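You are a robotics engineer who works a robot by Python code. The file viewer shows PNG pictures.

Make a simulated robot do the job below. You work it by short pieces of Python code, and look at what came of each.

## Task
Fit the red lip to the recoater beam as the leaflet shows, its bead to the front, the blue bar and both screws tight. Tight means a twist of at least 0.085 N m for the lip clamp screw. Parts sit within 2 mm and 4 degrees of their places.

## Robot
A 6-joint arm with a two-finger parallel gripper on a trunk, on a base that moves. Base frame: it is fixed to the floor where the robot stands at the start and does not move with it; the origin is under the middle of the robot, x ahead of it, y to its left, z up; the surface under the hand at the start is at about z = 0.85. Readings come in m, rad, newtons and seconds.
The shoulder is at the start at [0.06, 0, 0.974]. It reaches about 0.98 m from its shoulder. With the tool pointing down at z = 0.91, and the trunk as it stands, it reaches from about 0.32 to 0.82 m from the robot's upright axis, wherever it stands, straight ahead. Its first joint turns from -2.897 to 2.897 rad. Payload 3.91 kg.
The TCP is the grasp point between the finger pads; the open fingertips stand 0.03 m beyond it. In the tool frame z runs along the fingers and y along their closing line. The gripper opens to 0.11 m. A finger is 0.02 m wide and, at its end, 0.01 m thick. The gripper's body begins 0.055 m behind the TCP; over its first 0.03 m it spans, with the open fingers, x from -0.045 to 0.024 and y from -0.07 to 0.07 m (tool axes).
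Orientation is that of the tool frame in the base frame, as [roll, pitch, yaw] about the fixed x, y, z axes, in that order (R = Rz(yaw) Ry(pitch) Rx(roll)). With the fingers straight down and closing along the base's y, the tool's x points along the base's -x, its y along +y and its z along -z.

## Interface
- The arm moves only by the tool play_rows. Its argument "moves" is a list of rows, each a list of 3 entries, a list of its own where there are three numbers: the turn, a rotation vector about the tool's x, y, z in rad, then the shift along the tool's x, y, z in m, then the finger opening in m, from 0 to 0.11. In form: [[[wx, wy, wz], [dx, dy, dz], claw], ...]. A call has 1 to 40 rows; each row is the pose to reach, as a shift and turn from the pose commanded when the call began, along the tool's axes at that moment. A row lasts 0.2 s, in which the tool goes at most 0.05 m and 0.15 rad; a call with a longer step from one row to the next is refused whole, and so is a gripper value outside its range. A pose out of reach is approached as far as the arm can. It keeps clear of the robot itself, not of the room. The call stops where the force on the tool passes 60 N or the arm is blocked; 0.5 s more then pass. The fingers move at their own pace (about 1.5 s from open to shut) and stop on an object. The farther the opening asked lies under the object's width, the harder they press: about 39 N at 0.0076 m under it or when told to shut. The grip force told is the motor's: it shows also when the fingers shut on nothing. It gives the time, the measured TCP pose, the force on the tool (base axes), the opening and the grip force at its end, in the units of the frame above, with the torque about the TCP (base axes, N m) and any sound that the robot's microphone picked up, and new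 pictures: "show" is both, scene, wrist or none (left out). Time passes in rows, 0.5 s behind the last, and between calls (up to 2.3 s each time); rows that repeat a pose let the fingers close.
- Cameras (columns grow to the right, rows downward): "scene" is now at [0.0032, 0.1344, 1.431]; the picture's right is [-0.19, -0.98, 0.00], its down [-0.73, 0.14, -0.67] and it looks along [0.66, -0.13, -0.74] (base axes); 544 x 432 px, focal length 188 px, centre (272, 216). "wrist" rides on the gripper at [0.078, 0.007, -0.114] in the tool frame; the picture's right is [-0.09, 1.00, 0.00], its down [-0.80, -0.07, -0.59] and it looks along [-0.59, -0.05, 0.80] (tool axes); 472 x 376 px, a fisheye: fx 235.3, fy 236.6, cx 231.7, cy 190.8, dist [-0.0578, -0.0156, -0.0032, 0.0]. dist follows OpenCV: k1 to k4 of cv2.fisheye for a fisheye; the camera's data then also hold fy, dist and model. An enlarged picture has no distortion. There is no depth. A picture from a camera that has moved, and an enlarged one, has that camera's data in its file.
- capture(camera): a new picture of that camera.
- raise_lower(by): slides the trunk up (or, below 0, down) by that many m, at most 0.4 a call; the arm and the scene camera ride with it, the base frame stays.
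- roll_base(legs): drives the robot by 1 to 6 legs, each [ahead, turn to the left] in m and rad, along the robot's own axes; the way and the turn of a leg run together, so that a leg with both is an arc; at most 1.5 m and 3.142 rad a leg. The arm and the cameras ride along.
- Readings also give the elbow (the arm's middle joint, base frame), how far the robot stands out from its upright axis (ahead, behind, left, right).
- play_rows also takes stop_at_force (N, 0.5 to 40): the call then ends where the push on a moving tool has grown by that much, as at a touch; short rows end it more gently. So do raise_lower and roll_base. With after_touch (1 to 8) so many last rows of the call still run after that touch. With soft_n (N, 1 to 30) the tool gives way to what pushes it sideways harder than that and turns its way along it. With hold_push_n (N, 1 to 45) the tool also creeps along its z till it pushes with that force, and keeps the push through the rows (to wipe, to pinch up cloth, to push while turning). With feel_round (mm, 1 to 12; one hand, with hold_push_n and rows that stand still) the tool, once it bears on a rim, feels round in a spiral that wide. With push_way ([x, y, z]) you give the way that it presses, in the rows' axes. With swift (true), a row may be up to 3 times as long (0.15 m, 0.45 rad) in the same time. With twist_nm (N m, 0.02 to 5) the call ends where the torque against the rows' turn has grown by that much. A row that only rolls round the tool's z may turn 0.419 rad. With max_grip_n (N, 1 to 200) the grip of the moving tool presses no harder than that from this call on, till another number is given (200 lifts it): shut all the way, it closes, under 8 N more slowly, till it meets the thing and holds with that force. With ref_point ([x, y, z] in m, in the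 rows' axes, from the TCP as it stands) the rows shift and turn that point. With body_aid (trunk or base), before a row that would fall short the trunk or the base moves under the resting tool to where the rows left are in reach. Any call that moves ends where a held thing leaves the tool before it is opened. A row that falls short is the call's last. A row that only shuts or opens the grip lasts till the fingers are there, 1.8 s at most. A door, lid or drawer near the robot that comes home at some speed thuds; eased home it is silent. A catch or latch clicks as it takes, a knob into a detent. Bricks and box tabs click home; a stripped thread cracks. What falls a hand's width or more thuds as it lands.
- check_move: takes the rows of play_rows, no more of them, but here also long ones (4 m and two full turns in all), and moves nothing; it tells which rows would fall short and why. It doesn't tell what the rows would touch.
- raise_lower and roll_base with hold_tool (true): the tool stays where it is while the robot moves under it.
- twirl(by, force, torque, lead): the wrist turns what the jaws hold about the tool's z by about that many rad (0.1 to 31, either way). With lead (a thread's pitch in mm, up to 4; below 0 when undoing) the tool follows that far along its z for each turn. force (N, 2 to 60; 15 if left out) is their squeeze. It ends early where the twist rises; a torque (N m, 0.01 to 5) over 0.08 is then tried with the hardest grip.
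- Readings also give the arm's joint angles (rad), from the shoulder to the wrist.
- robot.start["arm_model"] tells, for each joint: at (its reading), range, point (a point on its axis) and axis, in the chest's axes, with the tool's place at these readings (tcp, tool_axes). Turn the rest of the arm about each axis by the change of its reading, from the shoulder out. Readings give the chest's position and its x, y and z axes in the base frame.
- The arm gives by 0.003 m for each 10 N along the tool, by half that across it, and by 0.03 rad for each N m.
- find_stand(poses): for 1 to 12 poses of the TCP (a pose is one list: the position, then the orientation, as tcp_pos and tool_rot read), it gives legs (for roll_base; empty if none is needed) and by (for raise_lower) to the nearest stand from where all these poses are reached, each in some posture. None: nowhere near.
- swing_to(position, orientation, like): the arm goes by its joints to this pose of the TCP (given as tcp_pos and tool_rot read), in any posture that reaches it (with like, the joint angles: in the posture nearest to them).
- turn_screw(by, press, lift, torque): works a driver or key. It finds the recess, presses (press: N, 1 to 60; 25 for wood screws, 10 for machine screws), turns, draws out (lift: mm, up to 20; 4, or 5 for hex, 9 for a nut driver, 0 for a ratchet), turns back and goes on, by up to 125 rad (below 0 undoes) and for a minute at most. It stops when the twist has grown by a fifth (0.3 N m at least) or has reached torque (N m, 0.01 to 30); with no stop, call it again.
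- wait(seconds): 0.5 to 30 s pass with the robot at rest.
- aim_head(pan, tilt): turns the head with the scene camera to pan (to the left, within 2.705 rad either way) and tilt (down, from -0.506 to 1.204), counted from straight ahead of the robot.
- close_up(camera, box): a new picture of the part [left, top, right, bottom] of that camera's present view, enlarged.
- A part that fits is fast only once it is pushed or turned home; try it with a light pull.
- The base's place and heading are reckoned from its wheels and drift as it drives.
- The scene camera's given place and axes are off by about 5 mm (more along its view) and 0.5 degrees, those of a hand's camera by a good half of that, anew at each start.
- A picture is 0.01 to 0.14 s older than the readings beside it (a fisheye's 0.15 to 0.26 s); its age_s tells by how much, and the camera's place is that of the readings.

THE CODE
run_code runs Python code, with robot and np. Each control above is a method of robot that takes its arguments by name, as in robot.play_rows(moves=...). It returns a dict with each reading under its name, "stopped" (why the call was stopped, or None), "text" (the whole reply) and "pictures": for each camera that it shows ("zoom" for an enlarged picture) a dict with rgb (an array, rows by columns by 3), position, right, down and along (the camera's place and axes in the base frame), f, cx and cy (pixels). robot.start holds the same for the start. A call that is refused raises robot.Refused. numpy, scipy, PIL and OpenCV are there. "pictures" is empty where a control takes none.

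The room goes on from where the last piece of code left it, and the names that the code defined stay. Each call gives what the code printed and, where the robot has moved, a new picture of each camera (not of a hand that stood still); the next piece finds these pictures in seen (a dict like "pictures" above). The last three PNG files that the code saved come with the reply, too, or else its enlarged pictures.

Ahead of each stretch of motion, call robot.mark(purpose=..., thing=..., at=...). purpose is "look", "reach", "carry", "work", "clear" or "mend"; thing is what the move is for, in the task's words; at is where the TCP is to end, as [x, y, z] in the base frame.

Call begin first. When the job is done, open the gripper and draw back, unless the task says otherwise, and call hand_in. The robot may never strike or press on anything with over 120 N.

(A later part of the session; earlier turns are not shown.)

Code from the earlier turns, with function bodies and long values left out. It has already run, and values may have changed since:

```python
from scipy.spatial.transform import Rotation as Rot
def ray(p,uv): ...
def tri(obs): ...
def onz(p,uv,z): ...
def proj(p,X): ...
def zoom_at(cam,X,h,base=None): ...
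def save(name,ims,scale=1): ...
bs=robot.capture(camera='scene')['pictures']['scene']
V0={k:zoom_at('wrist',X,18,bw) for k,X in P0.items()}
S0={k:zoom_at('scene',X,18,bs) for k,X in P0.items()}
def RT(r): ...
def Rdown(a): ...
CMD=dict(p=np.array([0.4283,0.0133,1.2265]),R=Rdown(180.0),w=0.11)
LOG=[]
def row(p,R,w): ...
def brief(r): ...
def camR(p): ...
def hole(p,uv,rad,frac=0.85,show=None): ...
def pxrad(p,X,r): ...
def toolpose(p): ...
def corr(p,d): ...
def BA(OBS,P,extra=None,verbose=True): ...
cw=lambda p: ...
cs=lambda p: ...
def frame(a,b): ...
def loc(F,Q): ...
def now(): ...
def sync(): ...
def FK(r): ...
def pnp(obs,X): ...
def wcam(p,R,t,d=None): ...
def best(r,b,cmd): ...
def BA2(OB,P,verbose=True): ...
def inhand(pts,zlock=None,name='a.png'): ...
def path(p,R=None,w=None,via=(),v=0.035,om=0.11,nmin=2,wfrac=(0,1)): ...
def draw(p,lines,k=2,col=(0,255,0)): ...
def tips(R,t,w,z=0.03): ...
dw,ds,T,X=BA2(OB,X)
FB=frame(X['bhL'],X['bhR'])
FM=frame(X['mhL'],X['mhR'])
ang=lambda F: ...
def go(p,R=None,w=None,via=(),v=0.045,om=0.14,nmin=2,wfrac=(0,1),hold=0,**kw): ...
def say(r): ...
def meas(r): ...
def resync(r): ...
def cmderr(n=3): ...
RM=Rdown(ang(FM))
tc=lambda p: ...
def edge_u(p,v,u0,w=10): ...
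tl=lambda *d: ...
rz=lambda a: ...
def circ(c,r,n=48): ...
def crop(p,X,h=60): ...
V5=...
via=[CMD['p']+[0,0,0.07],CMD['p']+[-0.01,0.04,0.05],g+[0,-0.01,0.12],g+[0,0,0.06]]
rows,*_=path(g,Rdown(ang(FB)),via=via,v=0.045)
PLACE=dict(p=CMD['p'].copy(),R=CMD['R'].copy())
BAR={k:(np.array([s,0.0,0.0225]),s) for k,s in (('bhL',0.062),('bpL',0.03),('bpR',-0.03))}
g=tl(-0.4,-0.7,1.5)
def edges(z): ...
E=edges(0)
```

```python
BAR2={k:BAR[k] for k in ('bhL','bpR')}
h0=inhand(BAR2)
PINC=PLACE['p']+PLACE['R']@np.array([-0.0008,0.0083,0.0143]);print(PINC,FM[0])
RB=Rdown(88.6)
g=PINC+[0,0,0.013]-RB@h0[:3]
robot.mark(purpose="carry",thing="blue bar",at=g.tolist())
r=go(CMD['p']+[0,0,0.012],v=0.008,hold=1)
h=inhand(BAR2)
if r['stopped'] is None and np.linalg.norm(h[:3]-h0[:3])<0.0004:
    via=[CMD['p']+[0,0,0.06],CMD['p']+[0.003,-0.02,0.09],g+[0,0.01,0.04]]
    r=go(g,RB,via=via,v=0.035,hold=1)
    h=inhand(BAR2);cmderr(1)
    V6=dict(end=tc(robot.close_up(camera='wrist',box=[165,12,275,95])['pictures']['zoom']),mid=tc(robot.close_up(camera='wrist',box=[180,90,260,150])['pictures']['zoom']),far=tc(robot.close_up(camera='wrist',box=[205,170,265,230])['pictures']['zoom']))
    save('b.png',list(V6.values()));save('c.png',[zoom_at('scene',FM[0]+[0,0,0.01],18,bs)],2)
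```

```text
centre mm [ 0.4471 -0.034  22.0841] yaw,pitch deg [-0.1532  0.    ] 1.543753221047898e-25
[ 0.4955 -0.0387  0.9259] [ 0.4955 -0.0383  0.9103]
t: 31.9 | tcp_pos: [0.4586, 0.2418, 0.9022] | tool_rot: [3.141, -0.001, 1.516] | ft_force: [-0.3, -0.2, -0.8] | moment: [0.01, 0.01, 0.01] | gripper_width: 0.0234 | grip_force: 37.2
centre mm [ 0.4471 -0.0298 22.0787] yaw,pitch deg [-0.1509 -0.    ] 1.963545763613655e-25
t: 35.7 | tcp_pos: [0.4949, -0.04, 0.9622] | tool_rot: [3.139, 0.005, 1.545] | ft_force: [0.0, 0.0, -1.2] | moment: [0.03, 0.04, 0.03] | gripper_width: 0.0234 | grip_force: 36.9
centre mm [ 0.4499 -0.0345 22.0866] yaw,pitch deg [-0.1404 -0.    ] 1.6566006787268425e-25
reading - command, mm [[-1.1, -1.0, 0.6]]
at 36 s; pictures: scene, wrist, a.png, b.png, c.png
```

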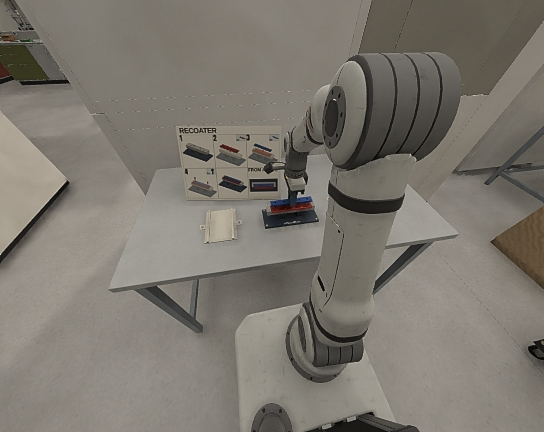

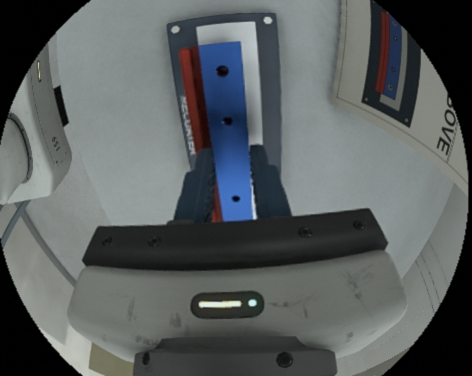

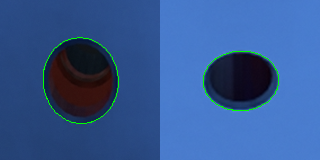

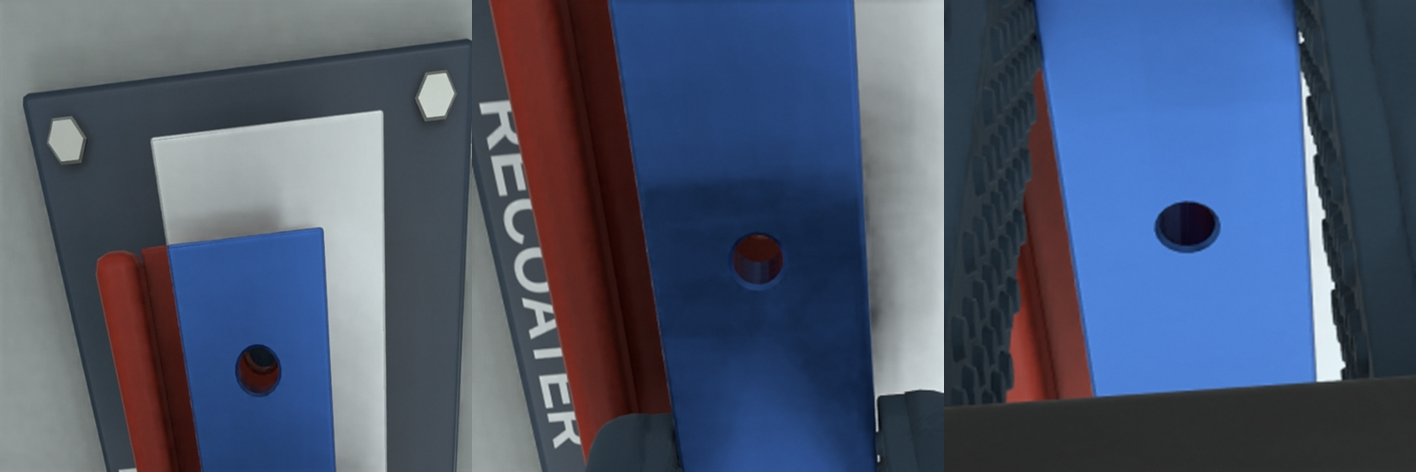

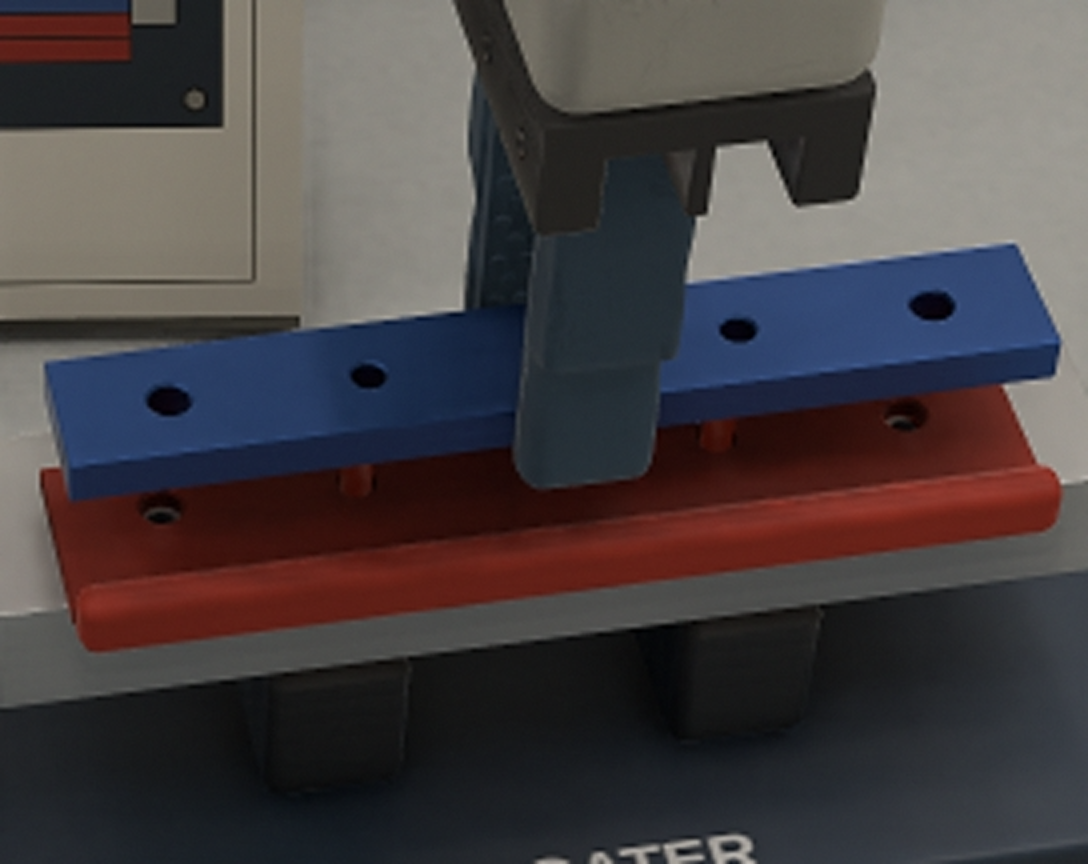

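```python
print('ref (pins at -0.8, 8.65, slope -0.22deg)')
zb=0.0303
print(onz(V5['end'],(117,124),zb)*1000,onz(V5['end'],(386,91),zb)*1000,[ (onz(p,edge_u(p,v,u),zb)[:2]*1000).round(2) for p,v,u in ((V5['end'],120,386),(V5['end'],300,381),(V5['end'],460,377),(V5['far'],350,910-472))])
for zb in (0.051,0.052):
    print(zb,onz(V6['end'],(150.5,138),zb)*1000,onz(V6['end'],(382.5,110),zb)*1000,[ (onz(p,edge_u(p,v,u),zb)[:2]*1000).round(2) for p,v,u in ((V6['end'],130,383),(V6['end'],300,383),(V6['end'],460,384))])
S=cs(zoom_at('scene',FM[0]+[0,0,0.01],18,bs));sh=[]
for s in (0.062,-0.062):
    G=FM[0]+s*FM[1]+[0,0,0.0295];uv,E=hole(S,proj(S,G),pxrad(S,G,0.0046),show=sh);print('scene bar hole',loc(FM,onz(S,uv,G[2]))*1000)
HL=tc(robot.close_up(camera='wrist',box=[205,52,241,88])['pictures']['zoom'])
q=crop(HL,[0.062,0,0.022],75);q['rgb']=np.clip(q['rgb']*2.2,0,255).astype(np.uint8)
save('a.png',[draw(q,[circ([0.0635,0.0005,0.0476],0.004),circ([0.0635,0.0005,0.0521],0.003)],6)])
```

```text
ref (pins at -0.8, 8.65, slope -0.22deg)
[93.6613 -7.5247 30.3   ] [93.7244 32.0546 30.3   ] [array([90.56, 32.06]), array([68.14, 32.16]), array([42.98, 32.22]), array([-56.78,  32.56])]
0.051 [ 95.3122 -15.8307  51.    ] [95.325  23.8096 51.    ] [array([92.79, 23.82]), array([68.48, 23.84]), array([39.76, 23.79])]
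0.052 [ 95.411 -15.963  52.   ] [95.4239 23.9174 52.    ] [array([92.88, 23.93]), array([68.41, 23.95]), array([39.52, 23.9 ])]
scene bar hole [ 61.5605  -1.6827 939.8216]
scene bar hole [-62.6621  -1.0745 939.8216]
at 36 s; pictures: a.png
```

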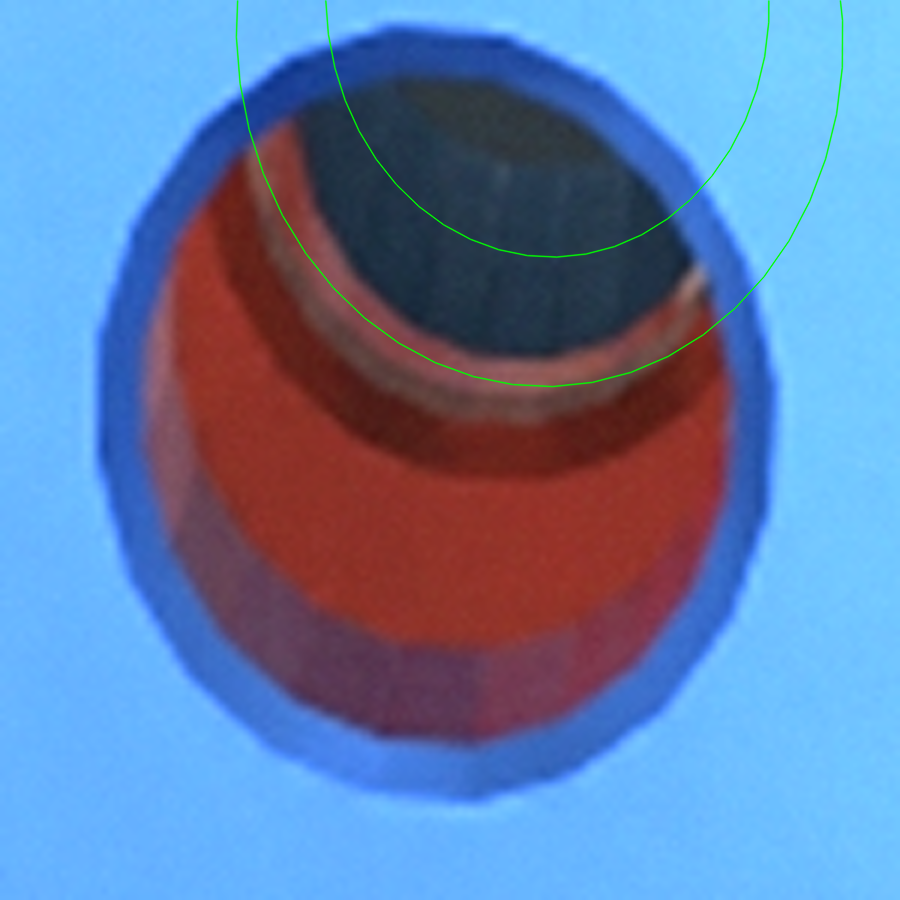

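```python
g=tl(0.3,0.1,12.0)
robot.mark(purpose="carry",thing="blue bar",at=g.tolist())
pre=dict(CMD)
r=go(g,rz(0.1),via=[tl(0.3,0.1,1)],v=0.003,hold=1,stop_at_force=12)
h=inhand(BAR2)
save('b.png',[robot.close_up(camera='wrist',box=[195,50,265,140])['pictures']['zoom'],robot.close_up(camera='wrist',box=[205,170,265,230])['pictures']['zoom'],zoom_at('scene',FM[0]+[0,0,0.01],18,bs)])
cmderr(1)
```

```text
t: 37.7 | tcp_pos: [0.4958, -0.038, 0.9525] | tool_rot: [3.14, 0.003, 1.545] | ft_force: [-2.5, -3.8, 6.9] | moment: [-0.05, 0.21, 0.0] | gripper_width: 0.0234 | grip_force: 37.4
centre mm [ 0.4519 -0.0342 22.0947] yaw,pitch deg [-0.1389 -0.    ] 9.656733111779724e-25
reading - command, mm [[-0.5, 0.4, 2.8]]
at 38 s; pictures: scene, wrist, a.png, b.png
```

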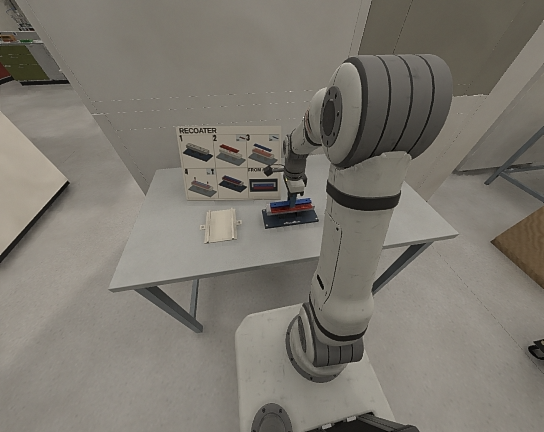

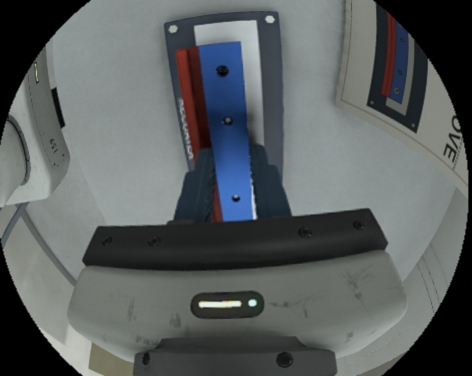

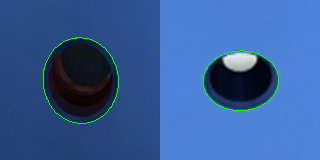

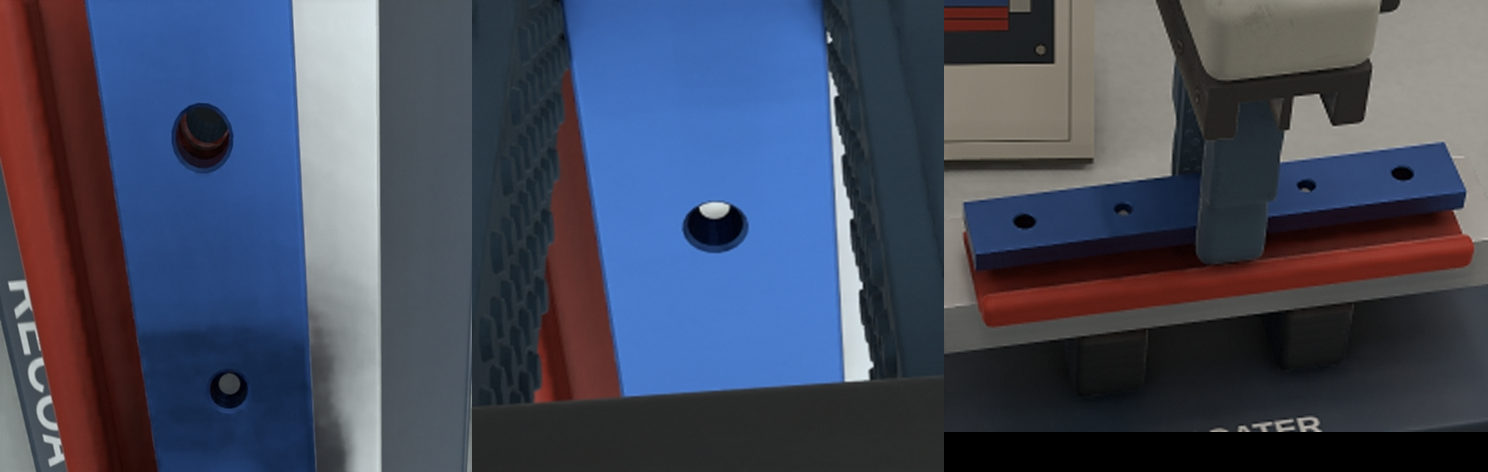

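```python
g=tl(0,0,-2.5)
robot.mark(purpose="clear",thing="blue bar",at=g.tolist())
r=go(g,w=0.032,nmin=2,hold=2)
V7=dict(end=tc(robot.close_up(camera='wrist',box=[165,12,275,95])['pictures']['zoom']),mid=tc(robot.close_up(camera='wrist',box=[198,92,258,152])['pictures']['zoom']),far=tc(robot.close_up(camera='wrist',box=[205,170,265,230])['pictures']['zoom']))
save('b.png',list(V7.values()));save('c.png',[zoom_at('scene',FM[0]+[0,0,0.01],18,bs)],2)
cmderr(1)
```

```text
t: 38.9 | tcp_pos: [0.4952, -0.038, 0.9538] | tool_rot: [-3.138, 0.004, 1.545] | ft_force: [-0.7, -0.2, 0.7] | mean force: [-1.43, -0.49, 1.52] | moment: [-0.01, -0.01, -0.01] | gripper_width: 0.0318 | grip_force: 0.3
reading - command, mm [[-0.5, 0.7, 1.6]]
at 39 s; pictures: scene, wrist, b.png, c.png
```

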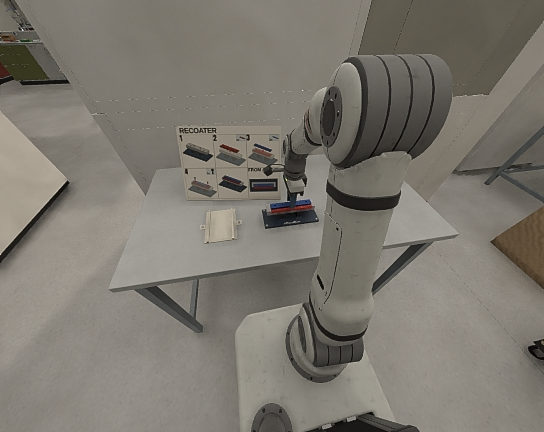

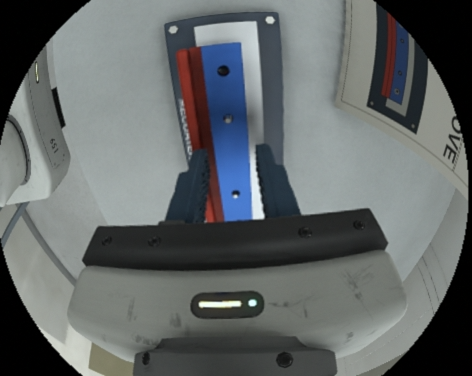

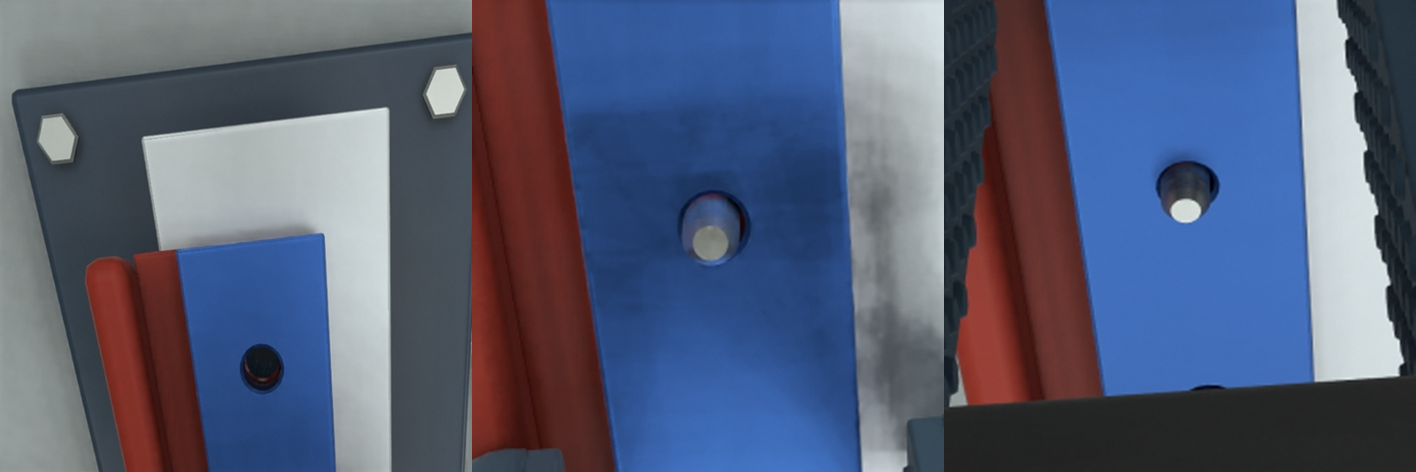

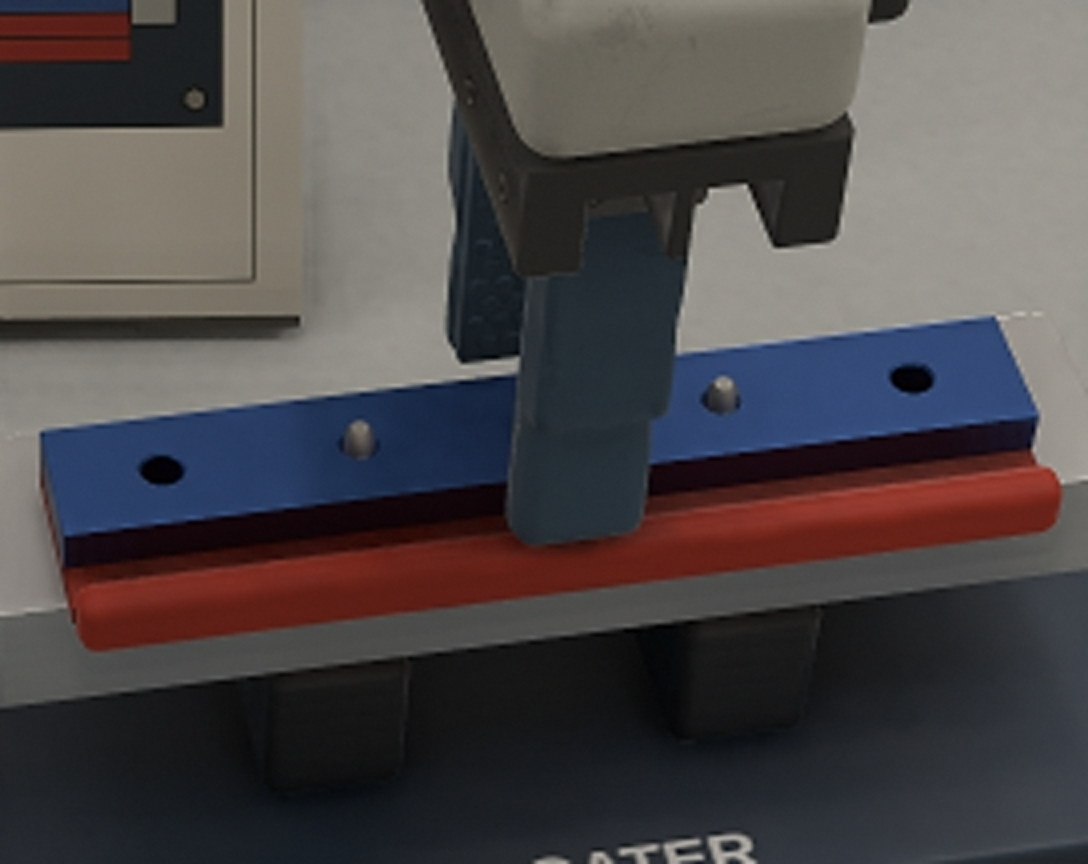

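```python
S=cs(zoom_at('scene',FM[0]+[0,0,0.01],18,bs))
for s in (0.062,-0.062):
    G=FM[0]+s*FM[1]+[0,0,0.012];uv,E=hole(S,proj(S,G),pxrad(S,G,0.0046));print('scene bar hole',loc(FM,onz(S,uv,G[2]))*1000)
pw=wcam(V0['sL'],*T[0]);ps=cs(S0['sL'])
SC={}
for k,a,b in (('sL',(1190-944,255.5),(1361.5-1088,230)),('sR',(1043-944,264.5),(1472.5-1088,216))):
    SC[k],e=tri([(pw,a),(ps,b)]);print(k,SC[k],e)
print('block',tri([(pw,(1250-944,194)),(ps,(1318-1088,282))]),tri([(pw,(1278-944,283)),(ps,(1294-1088,228))]))
ims=[]
for k in SC:
    for p in (pw,ps):
        q=crop(p,SC[k]-[0,0,0.003],40);q['rgb']=(255*(q['rgb']/255.)**0.5).astype(np.uint8)
        ims.append(draw(q,[circ(SC[k],0.005),circ(SC[k]-[0,0,0.006],0.005)],5))
save('a.png',ims)
```

```text
scene bar hole [ 62.0796   0.364  922.3216]
scene bar hole [-62.1712   0.3763 922.3216]
sL [ 0.5596 -0.2679  0.8702] [np.float64(0.0002945041089202557), np.float64(0.00029450410892001505)]
sR [ 0.5582 -0.3114  0.8709] [np.float64(0.0001949290916019817), np.float64(0.00019492909160193832)]
block (array([ 0.5468, -0.2485,  0.8594]), [np.float64(0.00023326043022604197), np.float64(0.00023326043022610919)]) (array([ 0.5751, -0.2504,  0.8607]), [np.float64(2.661085607955991e-05), np.float64(2.6610856079606842e-05)])
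at 39 s; pictures: a.png
```

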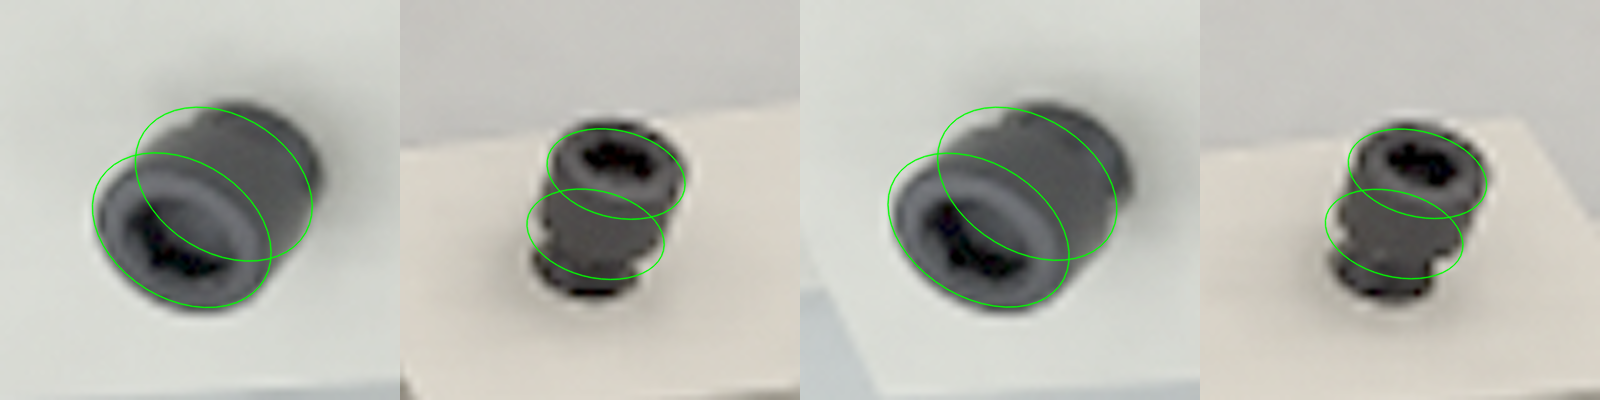

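```python
for k in SC:SC[k]=np.array([SC[k][0],SC[k][1]+0.0004,0.8715])
g=SC['sL']+[0,0,0.024]
via=[CMD['p']+[0,0,0.06],CMD['p']+[0.01,-0.04,0.04],g+[0,0.01,0.11],g+[0,0,0.06]]
rows,*_=path(g,RB,via=via,v=0.045)
print(np.array([CMD['p']+CMD['R']@q[1] for q in rows]),robot.check_move(moves=rows)['text'])
robot.mark(purpose="reach",thing="first screw",at=g.tolist())
r=go(g,RB,w=0.024,via=via,hold=1,wfrac=(0.3,1));cmderr(1)
def gam(p,e=0.5):
    q=dict(p);q['rgb']=(255*(p['rgb']/255.)**e).astype(np.uint8);return q
def screwview(G,name='a.png',h=110,k=4,extra=()):
    b=tc(robot.capture(camera='wrist')['pictures']['wrist']);G=np.array(G,float)
    p=tc(zoom_at('wrist',G,28,b));q=gam(crop(p,G,h))
    save(name,[draw(q,[circ(G,0.005),circ(G+[0,0,0.006],0.005),*extra],k)]);return p,q
p,q=screwview([0,0,0.024])
```

```text
[[ 0.4956 -0.0389  0.9525]
 [ 0.4957 -0.0392  0.9588]
 [ 0.4966 -0.0427  0.9728]
 [ 0.5014 -0.0601  0.9871]
 [ 0.51   -0.0903  0.9928]
 [ 0.5205 -0.127   0.9928]
 [ 0.5319 -0.1666  0.9885]
 [ 0.543  -0.2055  0.9791]
 [ 0.5523 -0.2388  0.963 ]
 [ 0.5578 -0.2595  0.9398]
 [ 0.5594 -0.2663  0.9173]
 [ 0.5596 -0.2674  0.9028]
 [ 0.5596 -0.2674  0.8965]
 [ 0.5596 -0.2675  0.8955]] every row is in reach
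t: 42.0 | tcp_pos: [0.5593, -0.2659, 0.8959] | tool_rot: [-3.139, 0.004, 1.545] | ft_force: [-0.6, 0.2, 0.6] | moment: [0.03, 0.01, 0.0] | gripper_width: 0.0234 | grip_force: 0.1
reading - command, mm [[-0.9, 1.3, 0.2]]
at 42 s; pictures: scene, wrist, a.png
```

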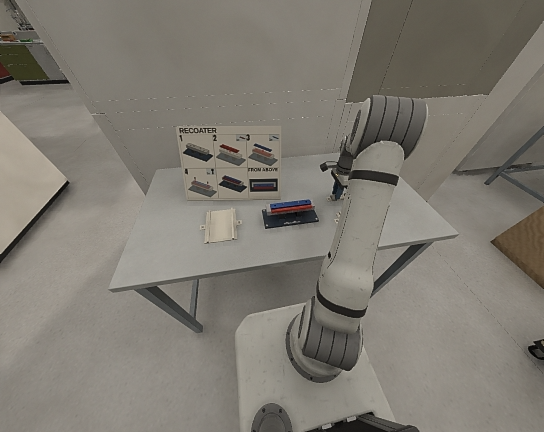

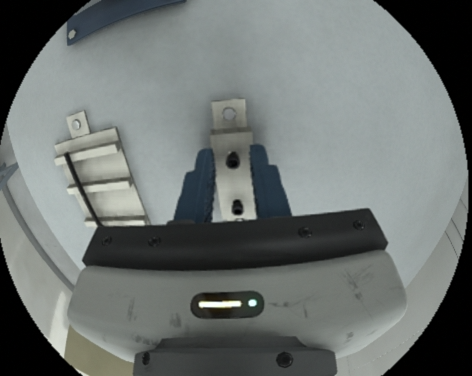

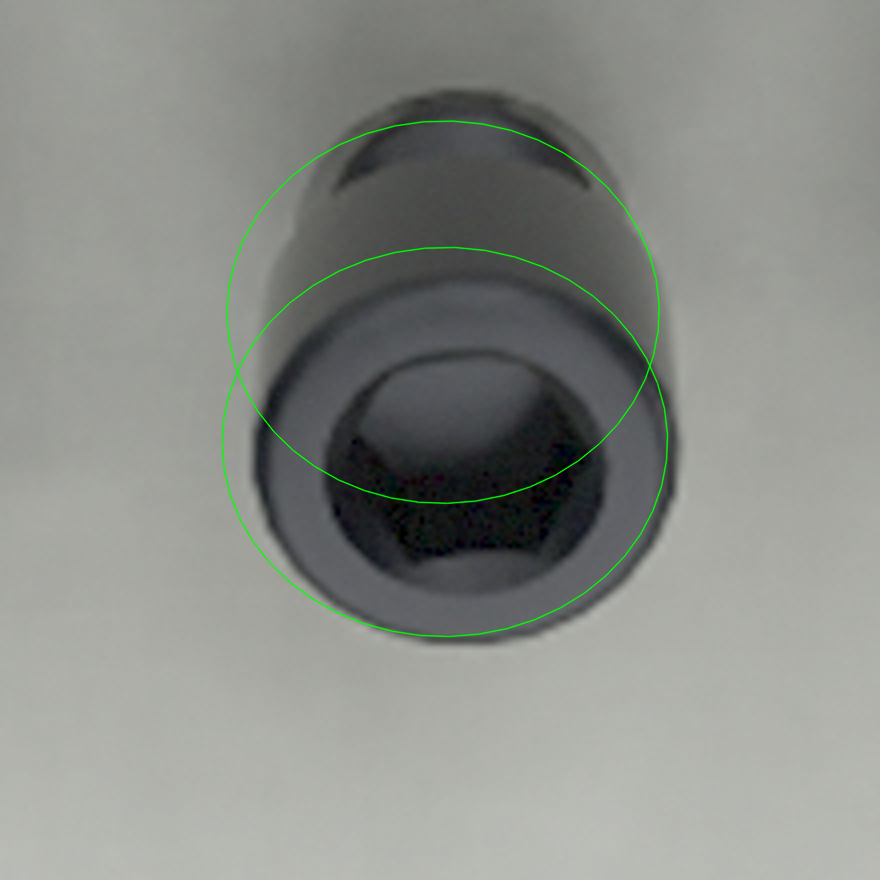

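```python
b=tc(robot.capture(camera='wrist')['pictures']['wrist'])
p2=tc(zoom_at('wrist',[-0.044,0,0.024],28,b));q2=gam(crop(p2,[-0.044,0,0.024],110))
pb=tc(robot.close_up(camera='wrist',box=[200,92,262,154])['pictures']['zoom'])
save('a.png',[draw(q2,[],4),draw(pb,[],2)])
save('b.png',[draw(gam(pw,0.7),[],2),draw(gam(ps,0.7),[],2)])
save('c.png',[zoom_at('scene',SC['sL'],18,bs),robot.close_up(camera='wrist',box=[45,105,160,235])['pictures']['zoom']],1.5)
```

```text
at 42 s; pictures: a.png, c.png
```

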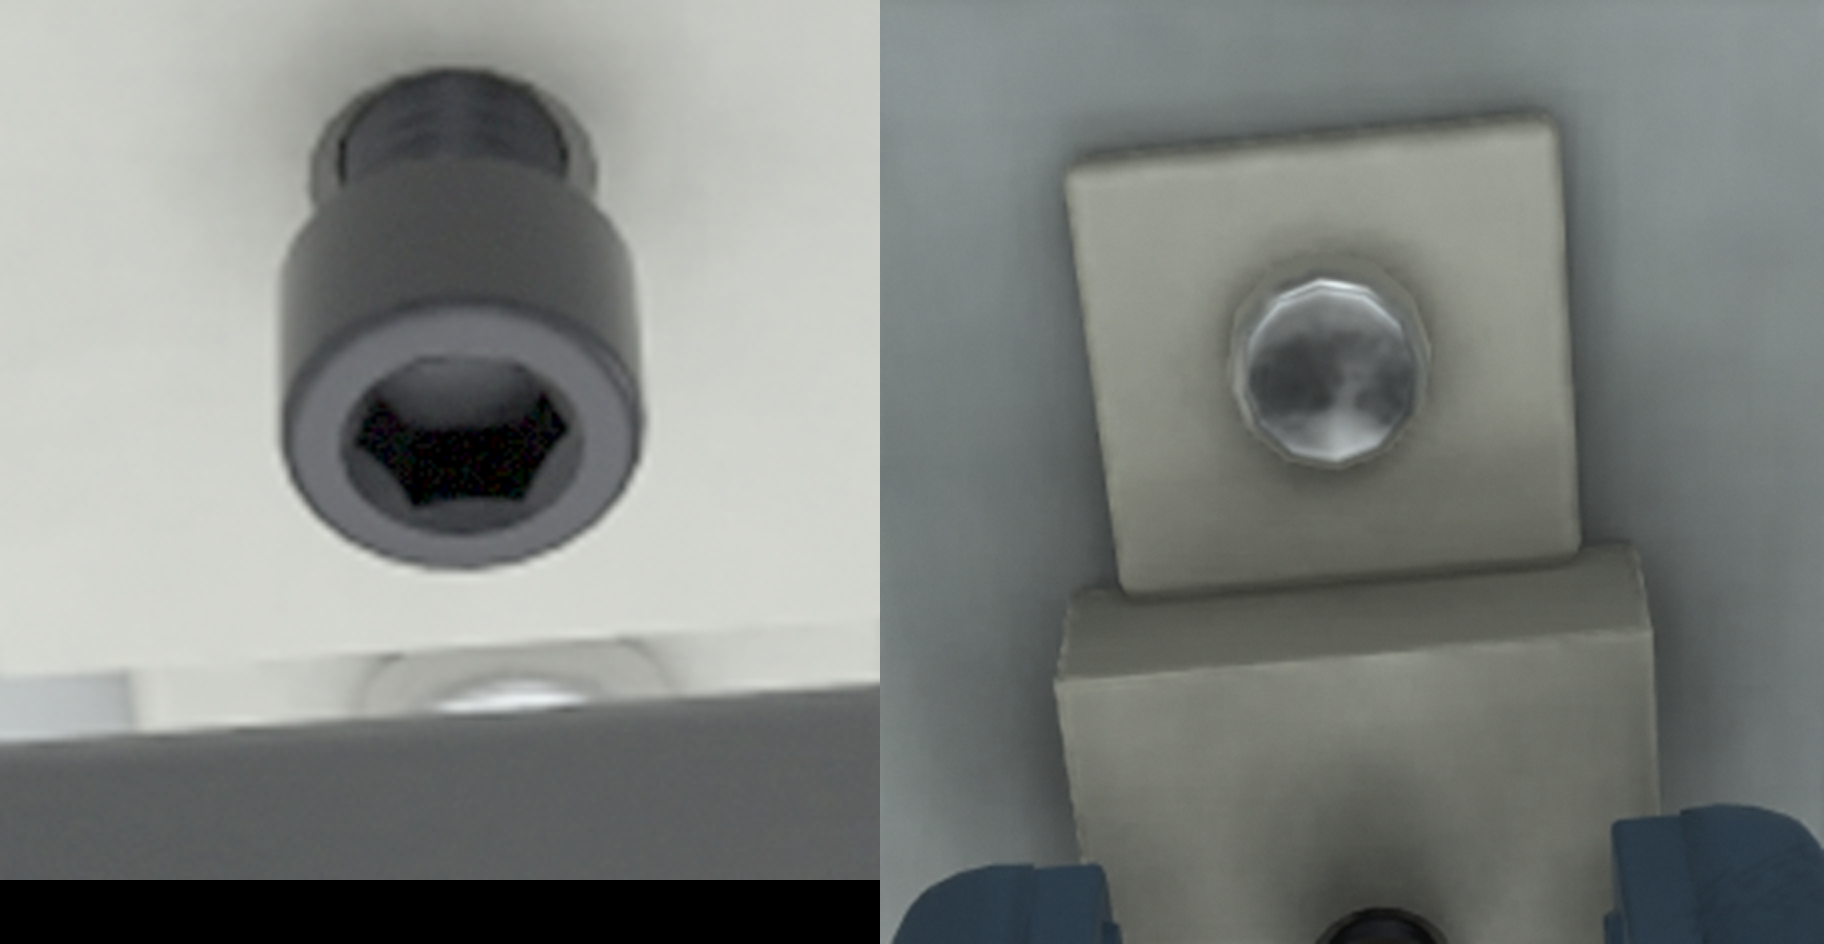

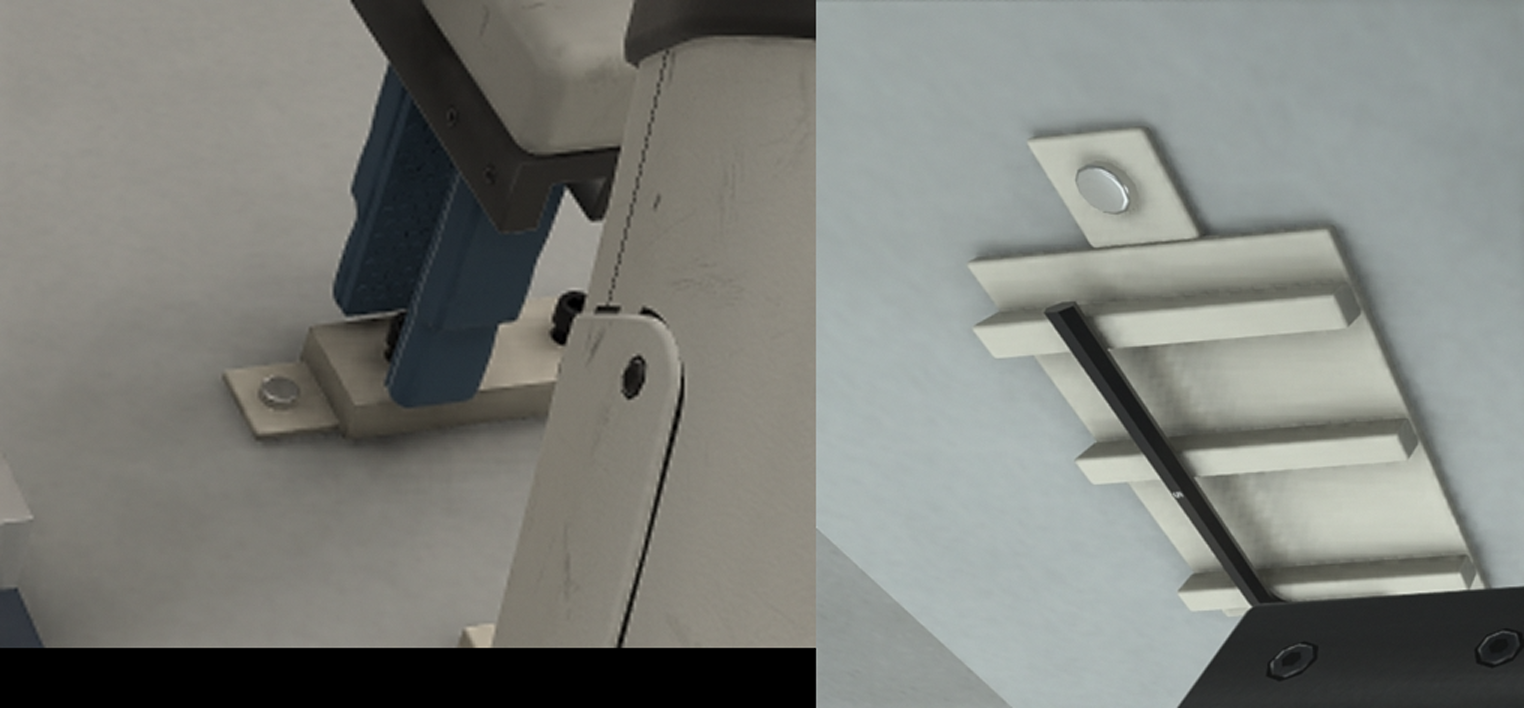

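```python
un=lambda uv,k:((uv[0]+.5)/k-.5,(uv[1]+.5)/k-.5)
for z in (0.022,0.023,0.024,0.025):
    a=onz(q,un((466,472),4),z);c=onz(q2,un((463,444),4),z)
    print(z,a*1000,c*1000,np.linalg.norm(a-c)*1000,'dia',np.linalg.norm(onz(q,un((252,462),4),z+.0005)-onz(q,un((679,458),4),z+.0005))*1000)
for z in (0.032,0.033,0.034,0.035):
    a=onz(pb,un((1056-880,682),2),z);c=onz(pb,un((1651-880,627),2),z);print(z,a*1000,c*1000,np.linalg.norm(a-c)*1000)
for z in (0.045,0.046):print(onz(pb,un((1073-880,592),2),z)*1000,onz(pb,un((1639-880,545),2),z)*1000)
# top centres in the start views, read off the gamma crops
for k,dwp,dsp in (('sL',(180,238),(617-400,166)),('sR',(976-800,238),(1419-1200,167))):
    G={'sL':np.array([0.5596,-0.2679,0.8702]),'sR':np.array([0.5582,-0.3114,0.8709])}[k]
    G,_=tri([(pw,{'sL':(1190-944,255.5),'sR':(1043-944,264.5)}[k]),(ps,{'sL':(1361.5-1088,230),'sR':(1472.5-1088,216)}[k])])
    print(k,tri([(crop(pw,G-[0,0,0.003],40),un(dwp,5)),(crop(ps,G-[0,0,0.003],40),un(dsp,5))]))
```

```text
0.022 [ 0.4201  0.5047 22.    ] [-42.2446   0.5495  22.    ] 42.66472081946027 dia 9.495825525084758
0.023 [-0.1573  0.4643 23.    ] [-43.1354   0.5094  23.    ] 42.97819232289383 dia 9.565339057366014
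0.024 [-0.7346  0.4239 24.    ] [-44.0263   0.4693  24.    ] 43.29166382632736 dia 9.63485258964727
0.025 [-1.312   0.3834 25.    ] [-44.9171   0.4292  25.    ] 43.605135329760884 dia 9.70436612192852
0.032 [ 18.1592 -13.8023  32.    ] [18.3234 14.9837 32.    ] 28.786484685133157
0.033 [ 17.7428 -13.9379  33.    ] [17.9081 15.0451 33.    ] 28.983512060352826
0.034 [ 17.3263 -14.0735  34.    ] [17.4928 15.1066 34.    ] 29.180539435572495
0.035 [ 16.9099 -14.2091  35.    ] [17.0775 15.168  35.    ] 29.37756681079217
[ 17.5483 -13.9665  45.    ] [17.3896 15.3266 45.    ]
[ 17.1621 -14.092   46.    ] [17.0023 15.3852 46.    ]
sL (array([ 0.5599, -0.2679,  0.8706]), [np.float64(4.866168985163012e-05), np.float64(4.8661689851469996e-05)])
sR (array([ 0.5586, -0.3117,  0.8711]), [np.float64(3.307558203189596e-05), np.float64(3.3075582032050754e-05)])
at 42 s; pictures: none, as the robot has not moved
```

```python
g=tl(-1.1,0.4,2.8)
robot.mark(purpose="reach",thing="first screw",at=g.tolist())
rows,g,R_,_=path(g,nmin=2)
rows+= [row(g,R_,0.0)]*3
r=robot.play_rows(moves=rows);CMD.update(p=g,w=0.0);LOG.append((dict(CMD),r));say(r);cmderr(1)
PICK=dict(CMD)
p,q=screwview([0,0,0.022])
pb2=tc(robot.close_up(camera='wrist',box=[200,92,262,154])['pictures']['zoom']);save('b.png',[draw(pb2,[],2)])
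```

```text
t: 43.8 | tcp_pos: [0.5605, -0.2672, 0.8936] | tool_rot: [-3.139, 0.004, 1.545] | ft_force: [-0.4, 0.9, -0.5] | mean force: [0.03, -0.21, -0.28] | moment: [0.01, -0.03, -0.02] | gripper_width: 0.0091 | grip_force: 39.2
reading - command, mm [[0.0, 1.0, 0.6]]
at 44 s; pictures: scene, wrist, a.png, b.png
```

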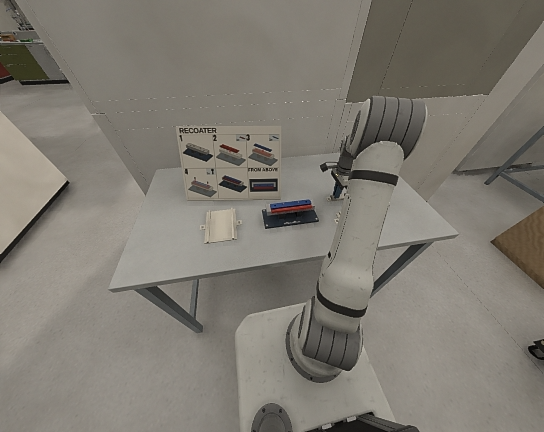

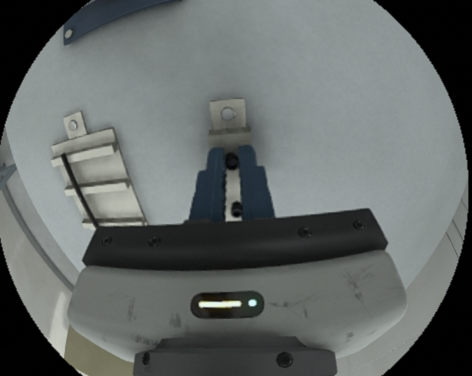

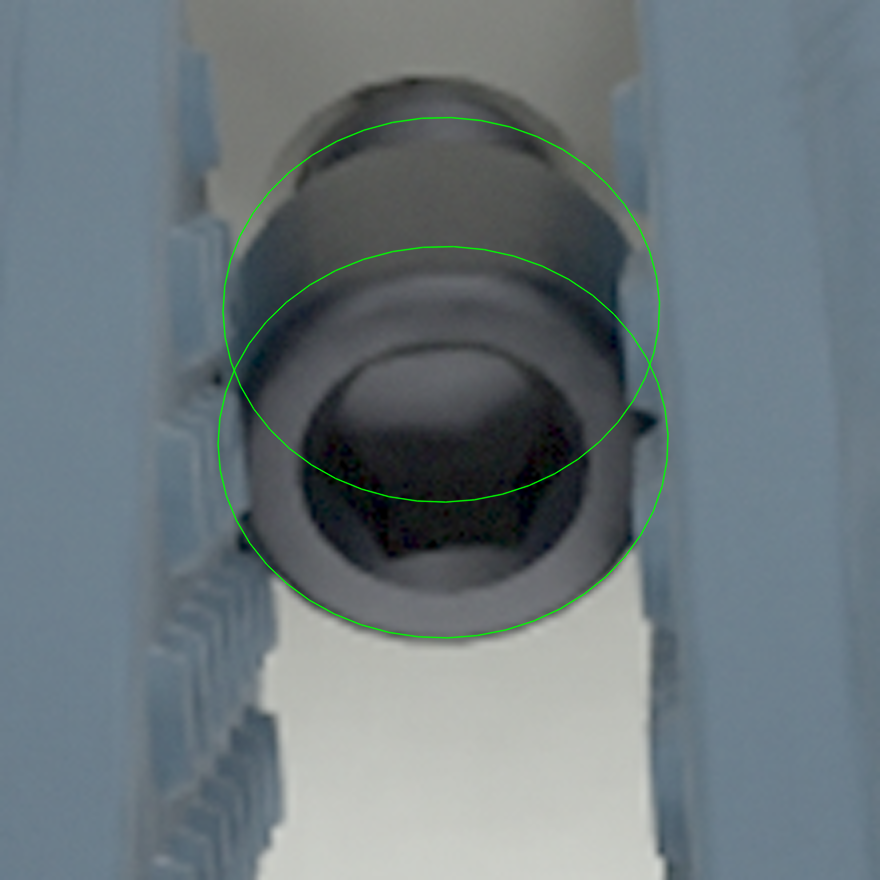

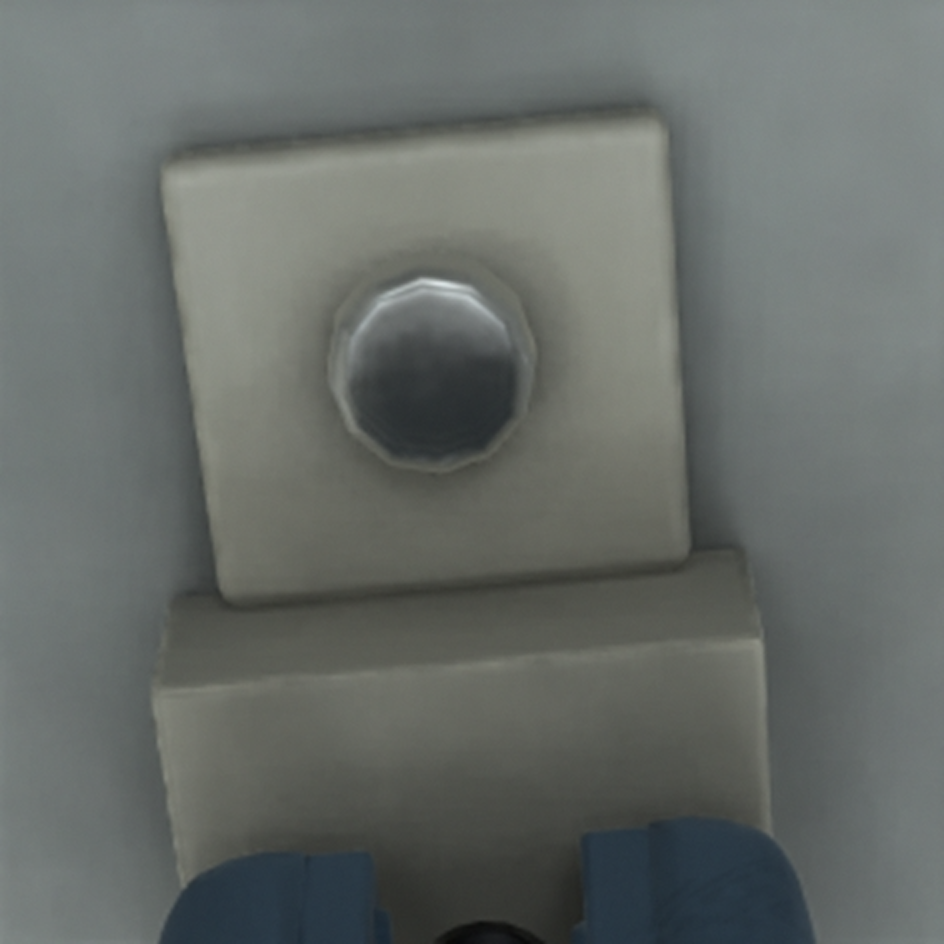

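```python
HOLE={s:FM[0]+sg*0.062*FM[1]+[0,0,0.012] for s,sg in (('L',1),('R',-1))}
g=HOLE['L']+[0,0.0005,0.0495]
via=[CMD['p']+[0,0,0.05],CMD['p']+[0,0,0.09],CMD['p']+[0,0,0.13],CMD['p']+[-0.01,0.04,0.14],g+[0,-0.01,0.04],g+[0,0,0.04]]
rows,*_=path(g,RB,via=via,v=0.04)
print(np.array([CMD['p']+CMD['R']@q[1] for q in rows]))
robot.mark(purpose="carry",thing="first screw",at=g.tolist())
r=go(g,RB,via=via,v=0.04,hold=1);cmderr(1)
p,q=screwview([0,0,0.022],h=150,k=3,extra=[circ([-0.0005,0,0.0495],0.004),circ([0,0,0.044],0.003)])
V8=dict(end=tc(robot.close_up(camera='wrist',box=[195,85,275,165])['pictures']['zoom']))
S8=cs(zoom_at('scene',HOLE['L']+[0,0,0.01],18,bs))
save('b.png',[draw(V8['end'],[],2)]);save('c.png',[draw(gam(crop(S8,HOLE['L']+[0,0,0.01],80),0.7),[circ(HOLE['L'],0.004),[HOLE['L'],HOLE['L']+[0,0,0.03]]],5)])
```

```text
[[ 0.56   -0.2686  0.8932]
 [ 0.56   -0.2686  0.8967]
 [ 0.56   -0.2686  0.9051]
 [ 0.56   -0.2685  0.9195]
 [ 0.5598 -0.2678  0.9404]
 [ 0.5587 -0.2632  0.9669]
 [ 0.5545 -0.2446  0.9923]
 [ 0.5472 -0.2121  1.0067]
 [ 0.539  -0.1746  1.0131]
 [ 0.5304 -0.1358  1.0152]
 [ 0.5222 -0.0977  1.0147]
 [ 0.5146 -0.0622  1.0124]
 [ 0.508  -0.0308  1.0085]
 [ 0.5026 -0.0049  1.0029]
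 [ 0.4989  0.0139  0.995 ]
 [ 0.4972  0.0228  0.9841]
 [ 0.497   0.0241  0.9758]
 [ 0.497   0.0242  0.9724]
 [ 0.497   0.0242  0.9718]]
t: 48.0 | tcp_pos: [0.4988, 0.0247, 0.9728] | tool_rot: [-3.139, 0.004, 1.545] | ft_force: [1.2, 0.6, 0.7] | moment: [0.01, 0.0, -0.04] | gripper_width: 0.0091 | grip_force: 38.9
reading - command, mm [[0.7, 0.8, 0.5]]
at 48 s; pictures: scene, wrist, a.png, b.png, c.png
```

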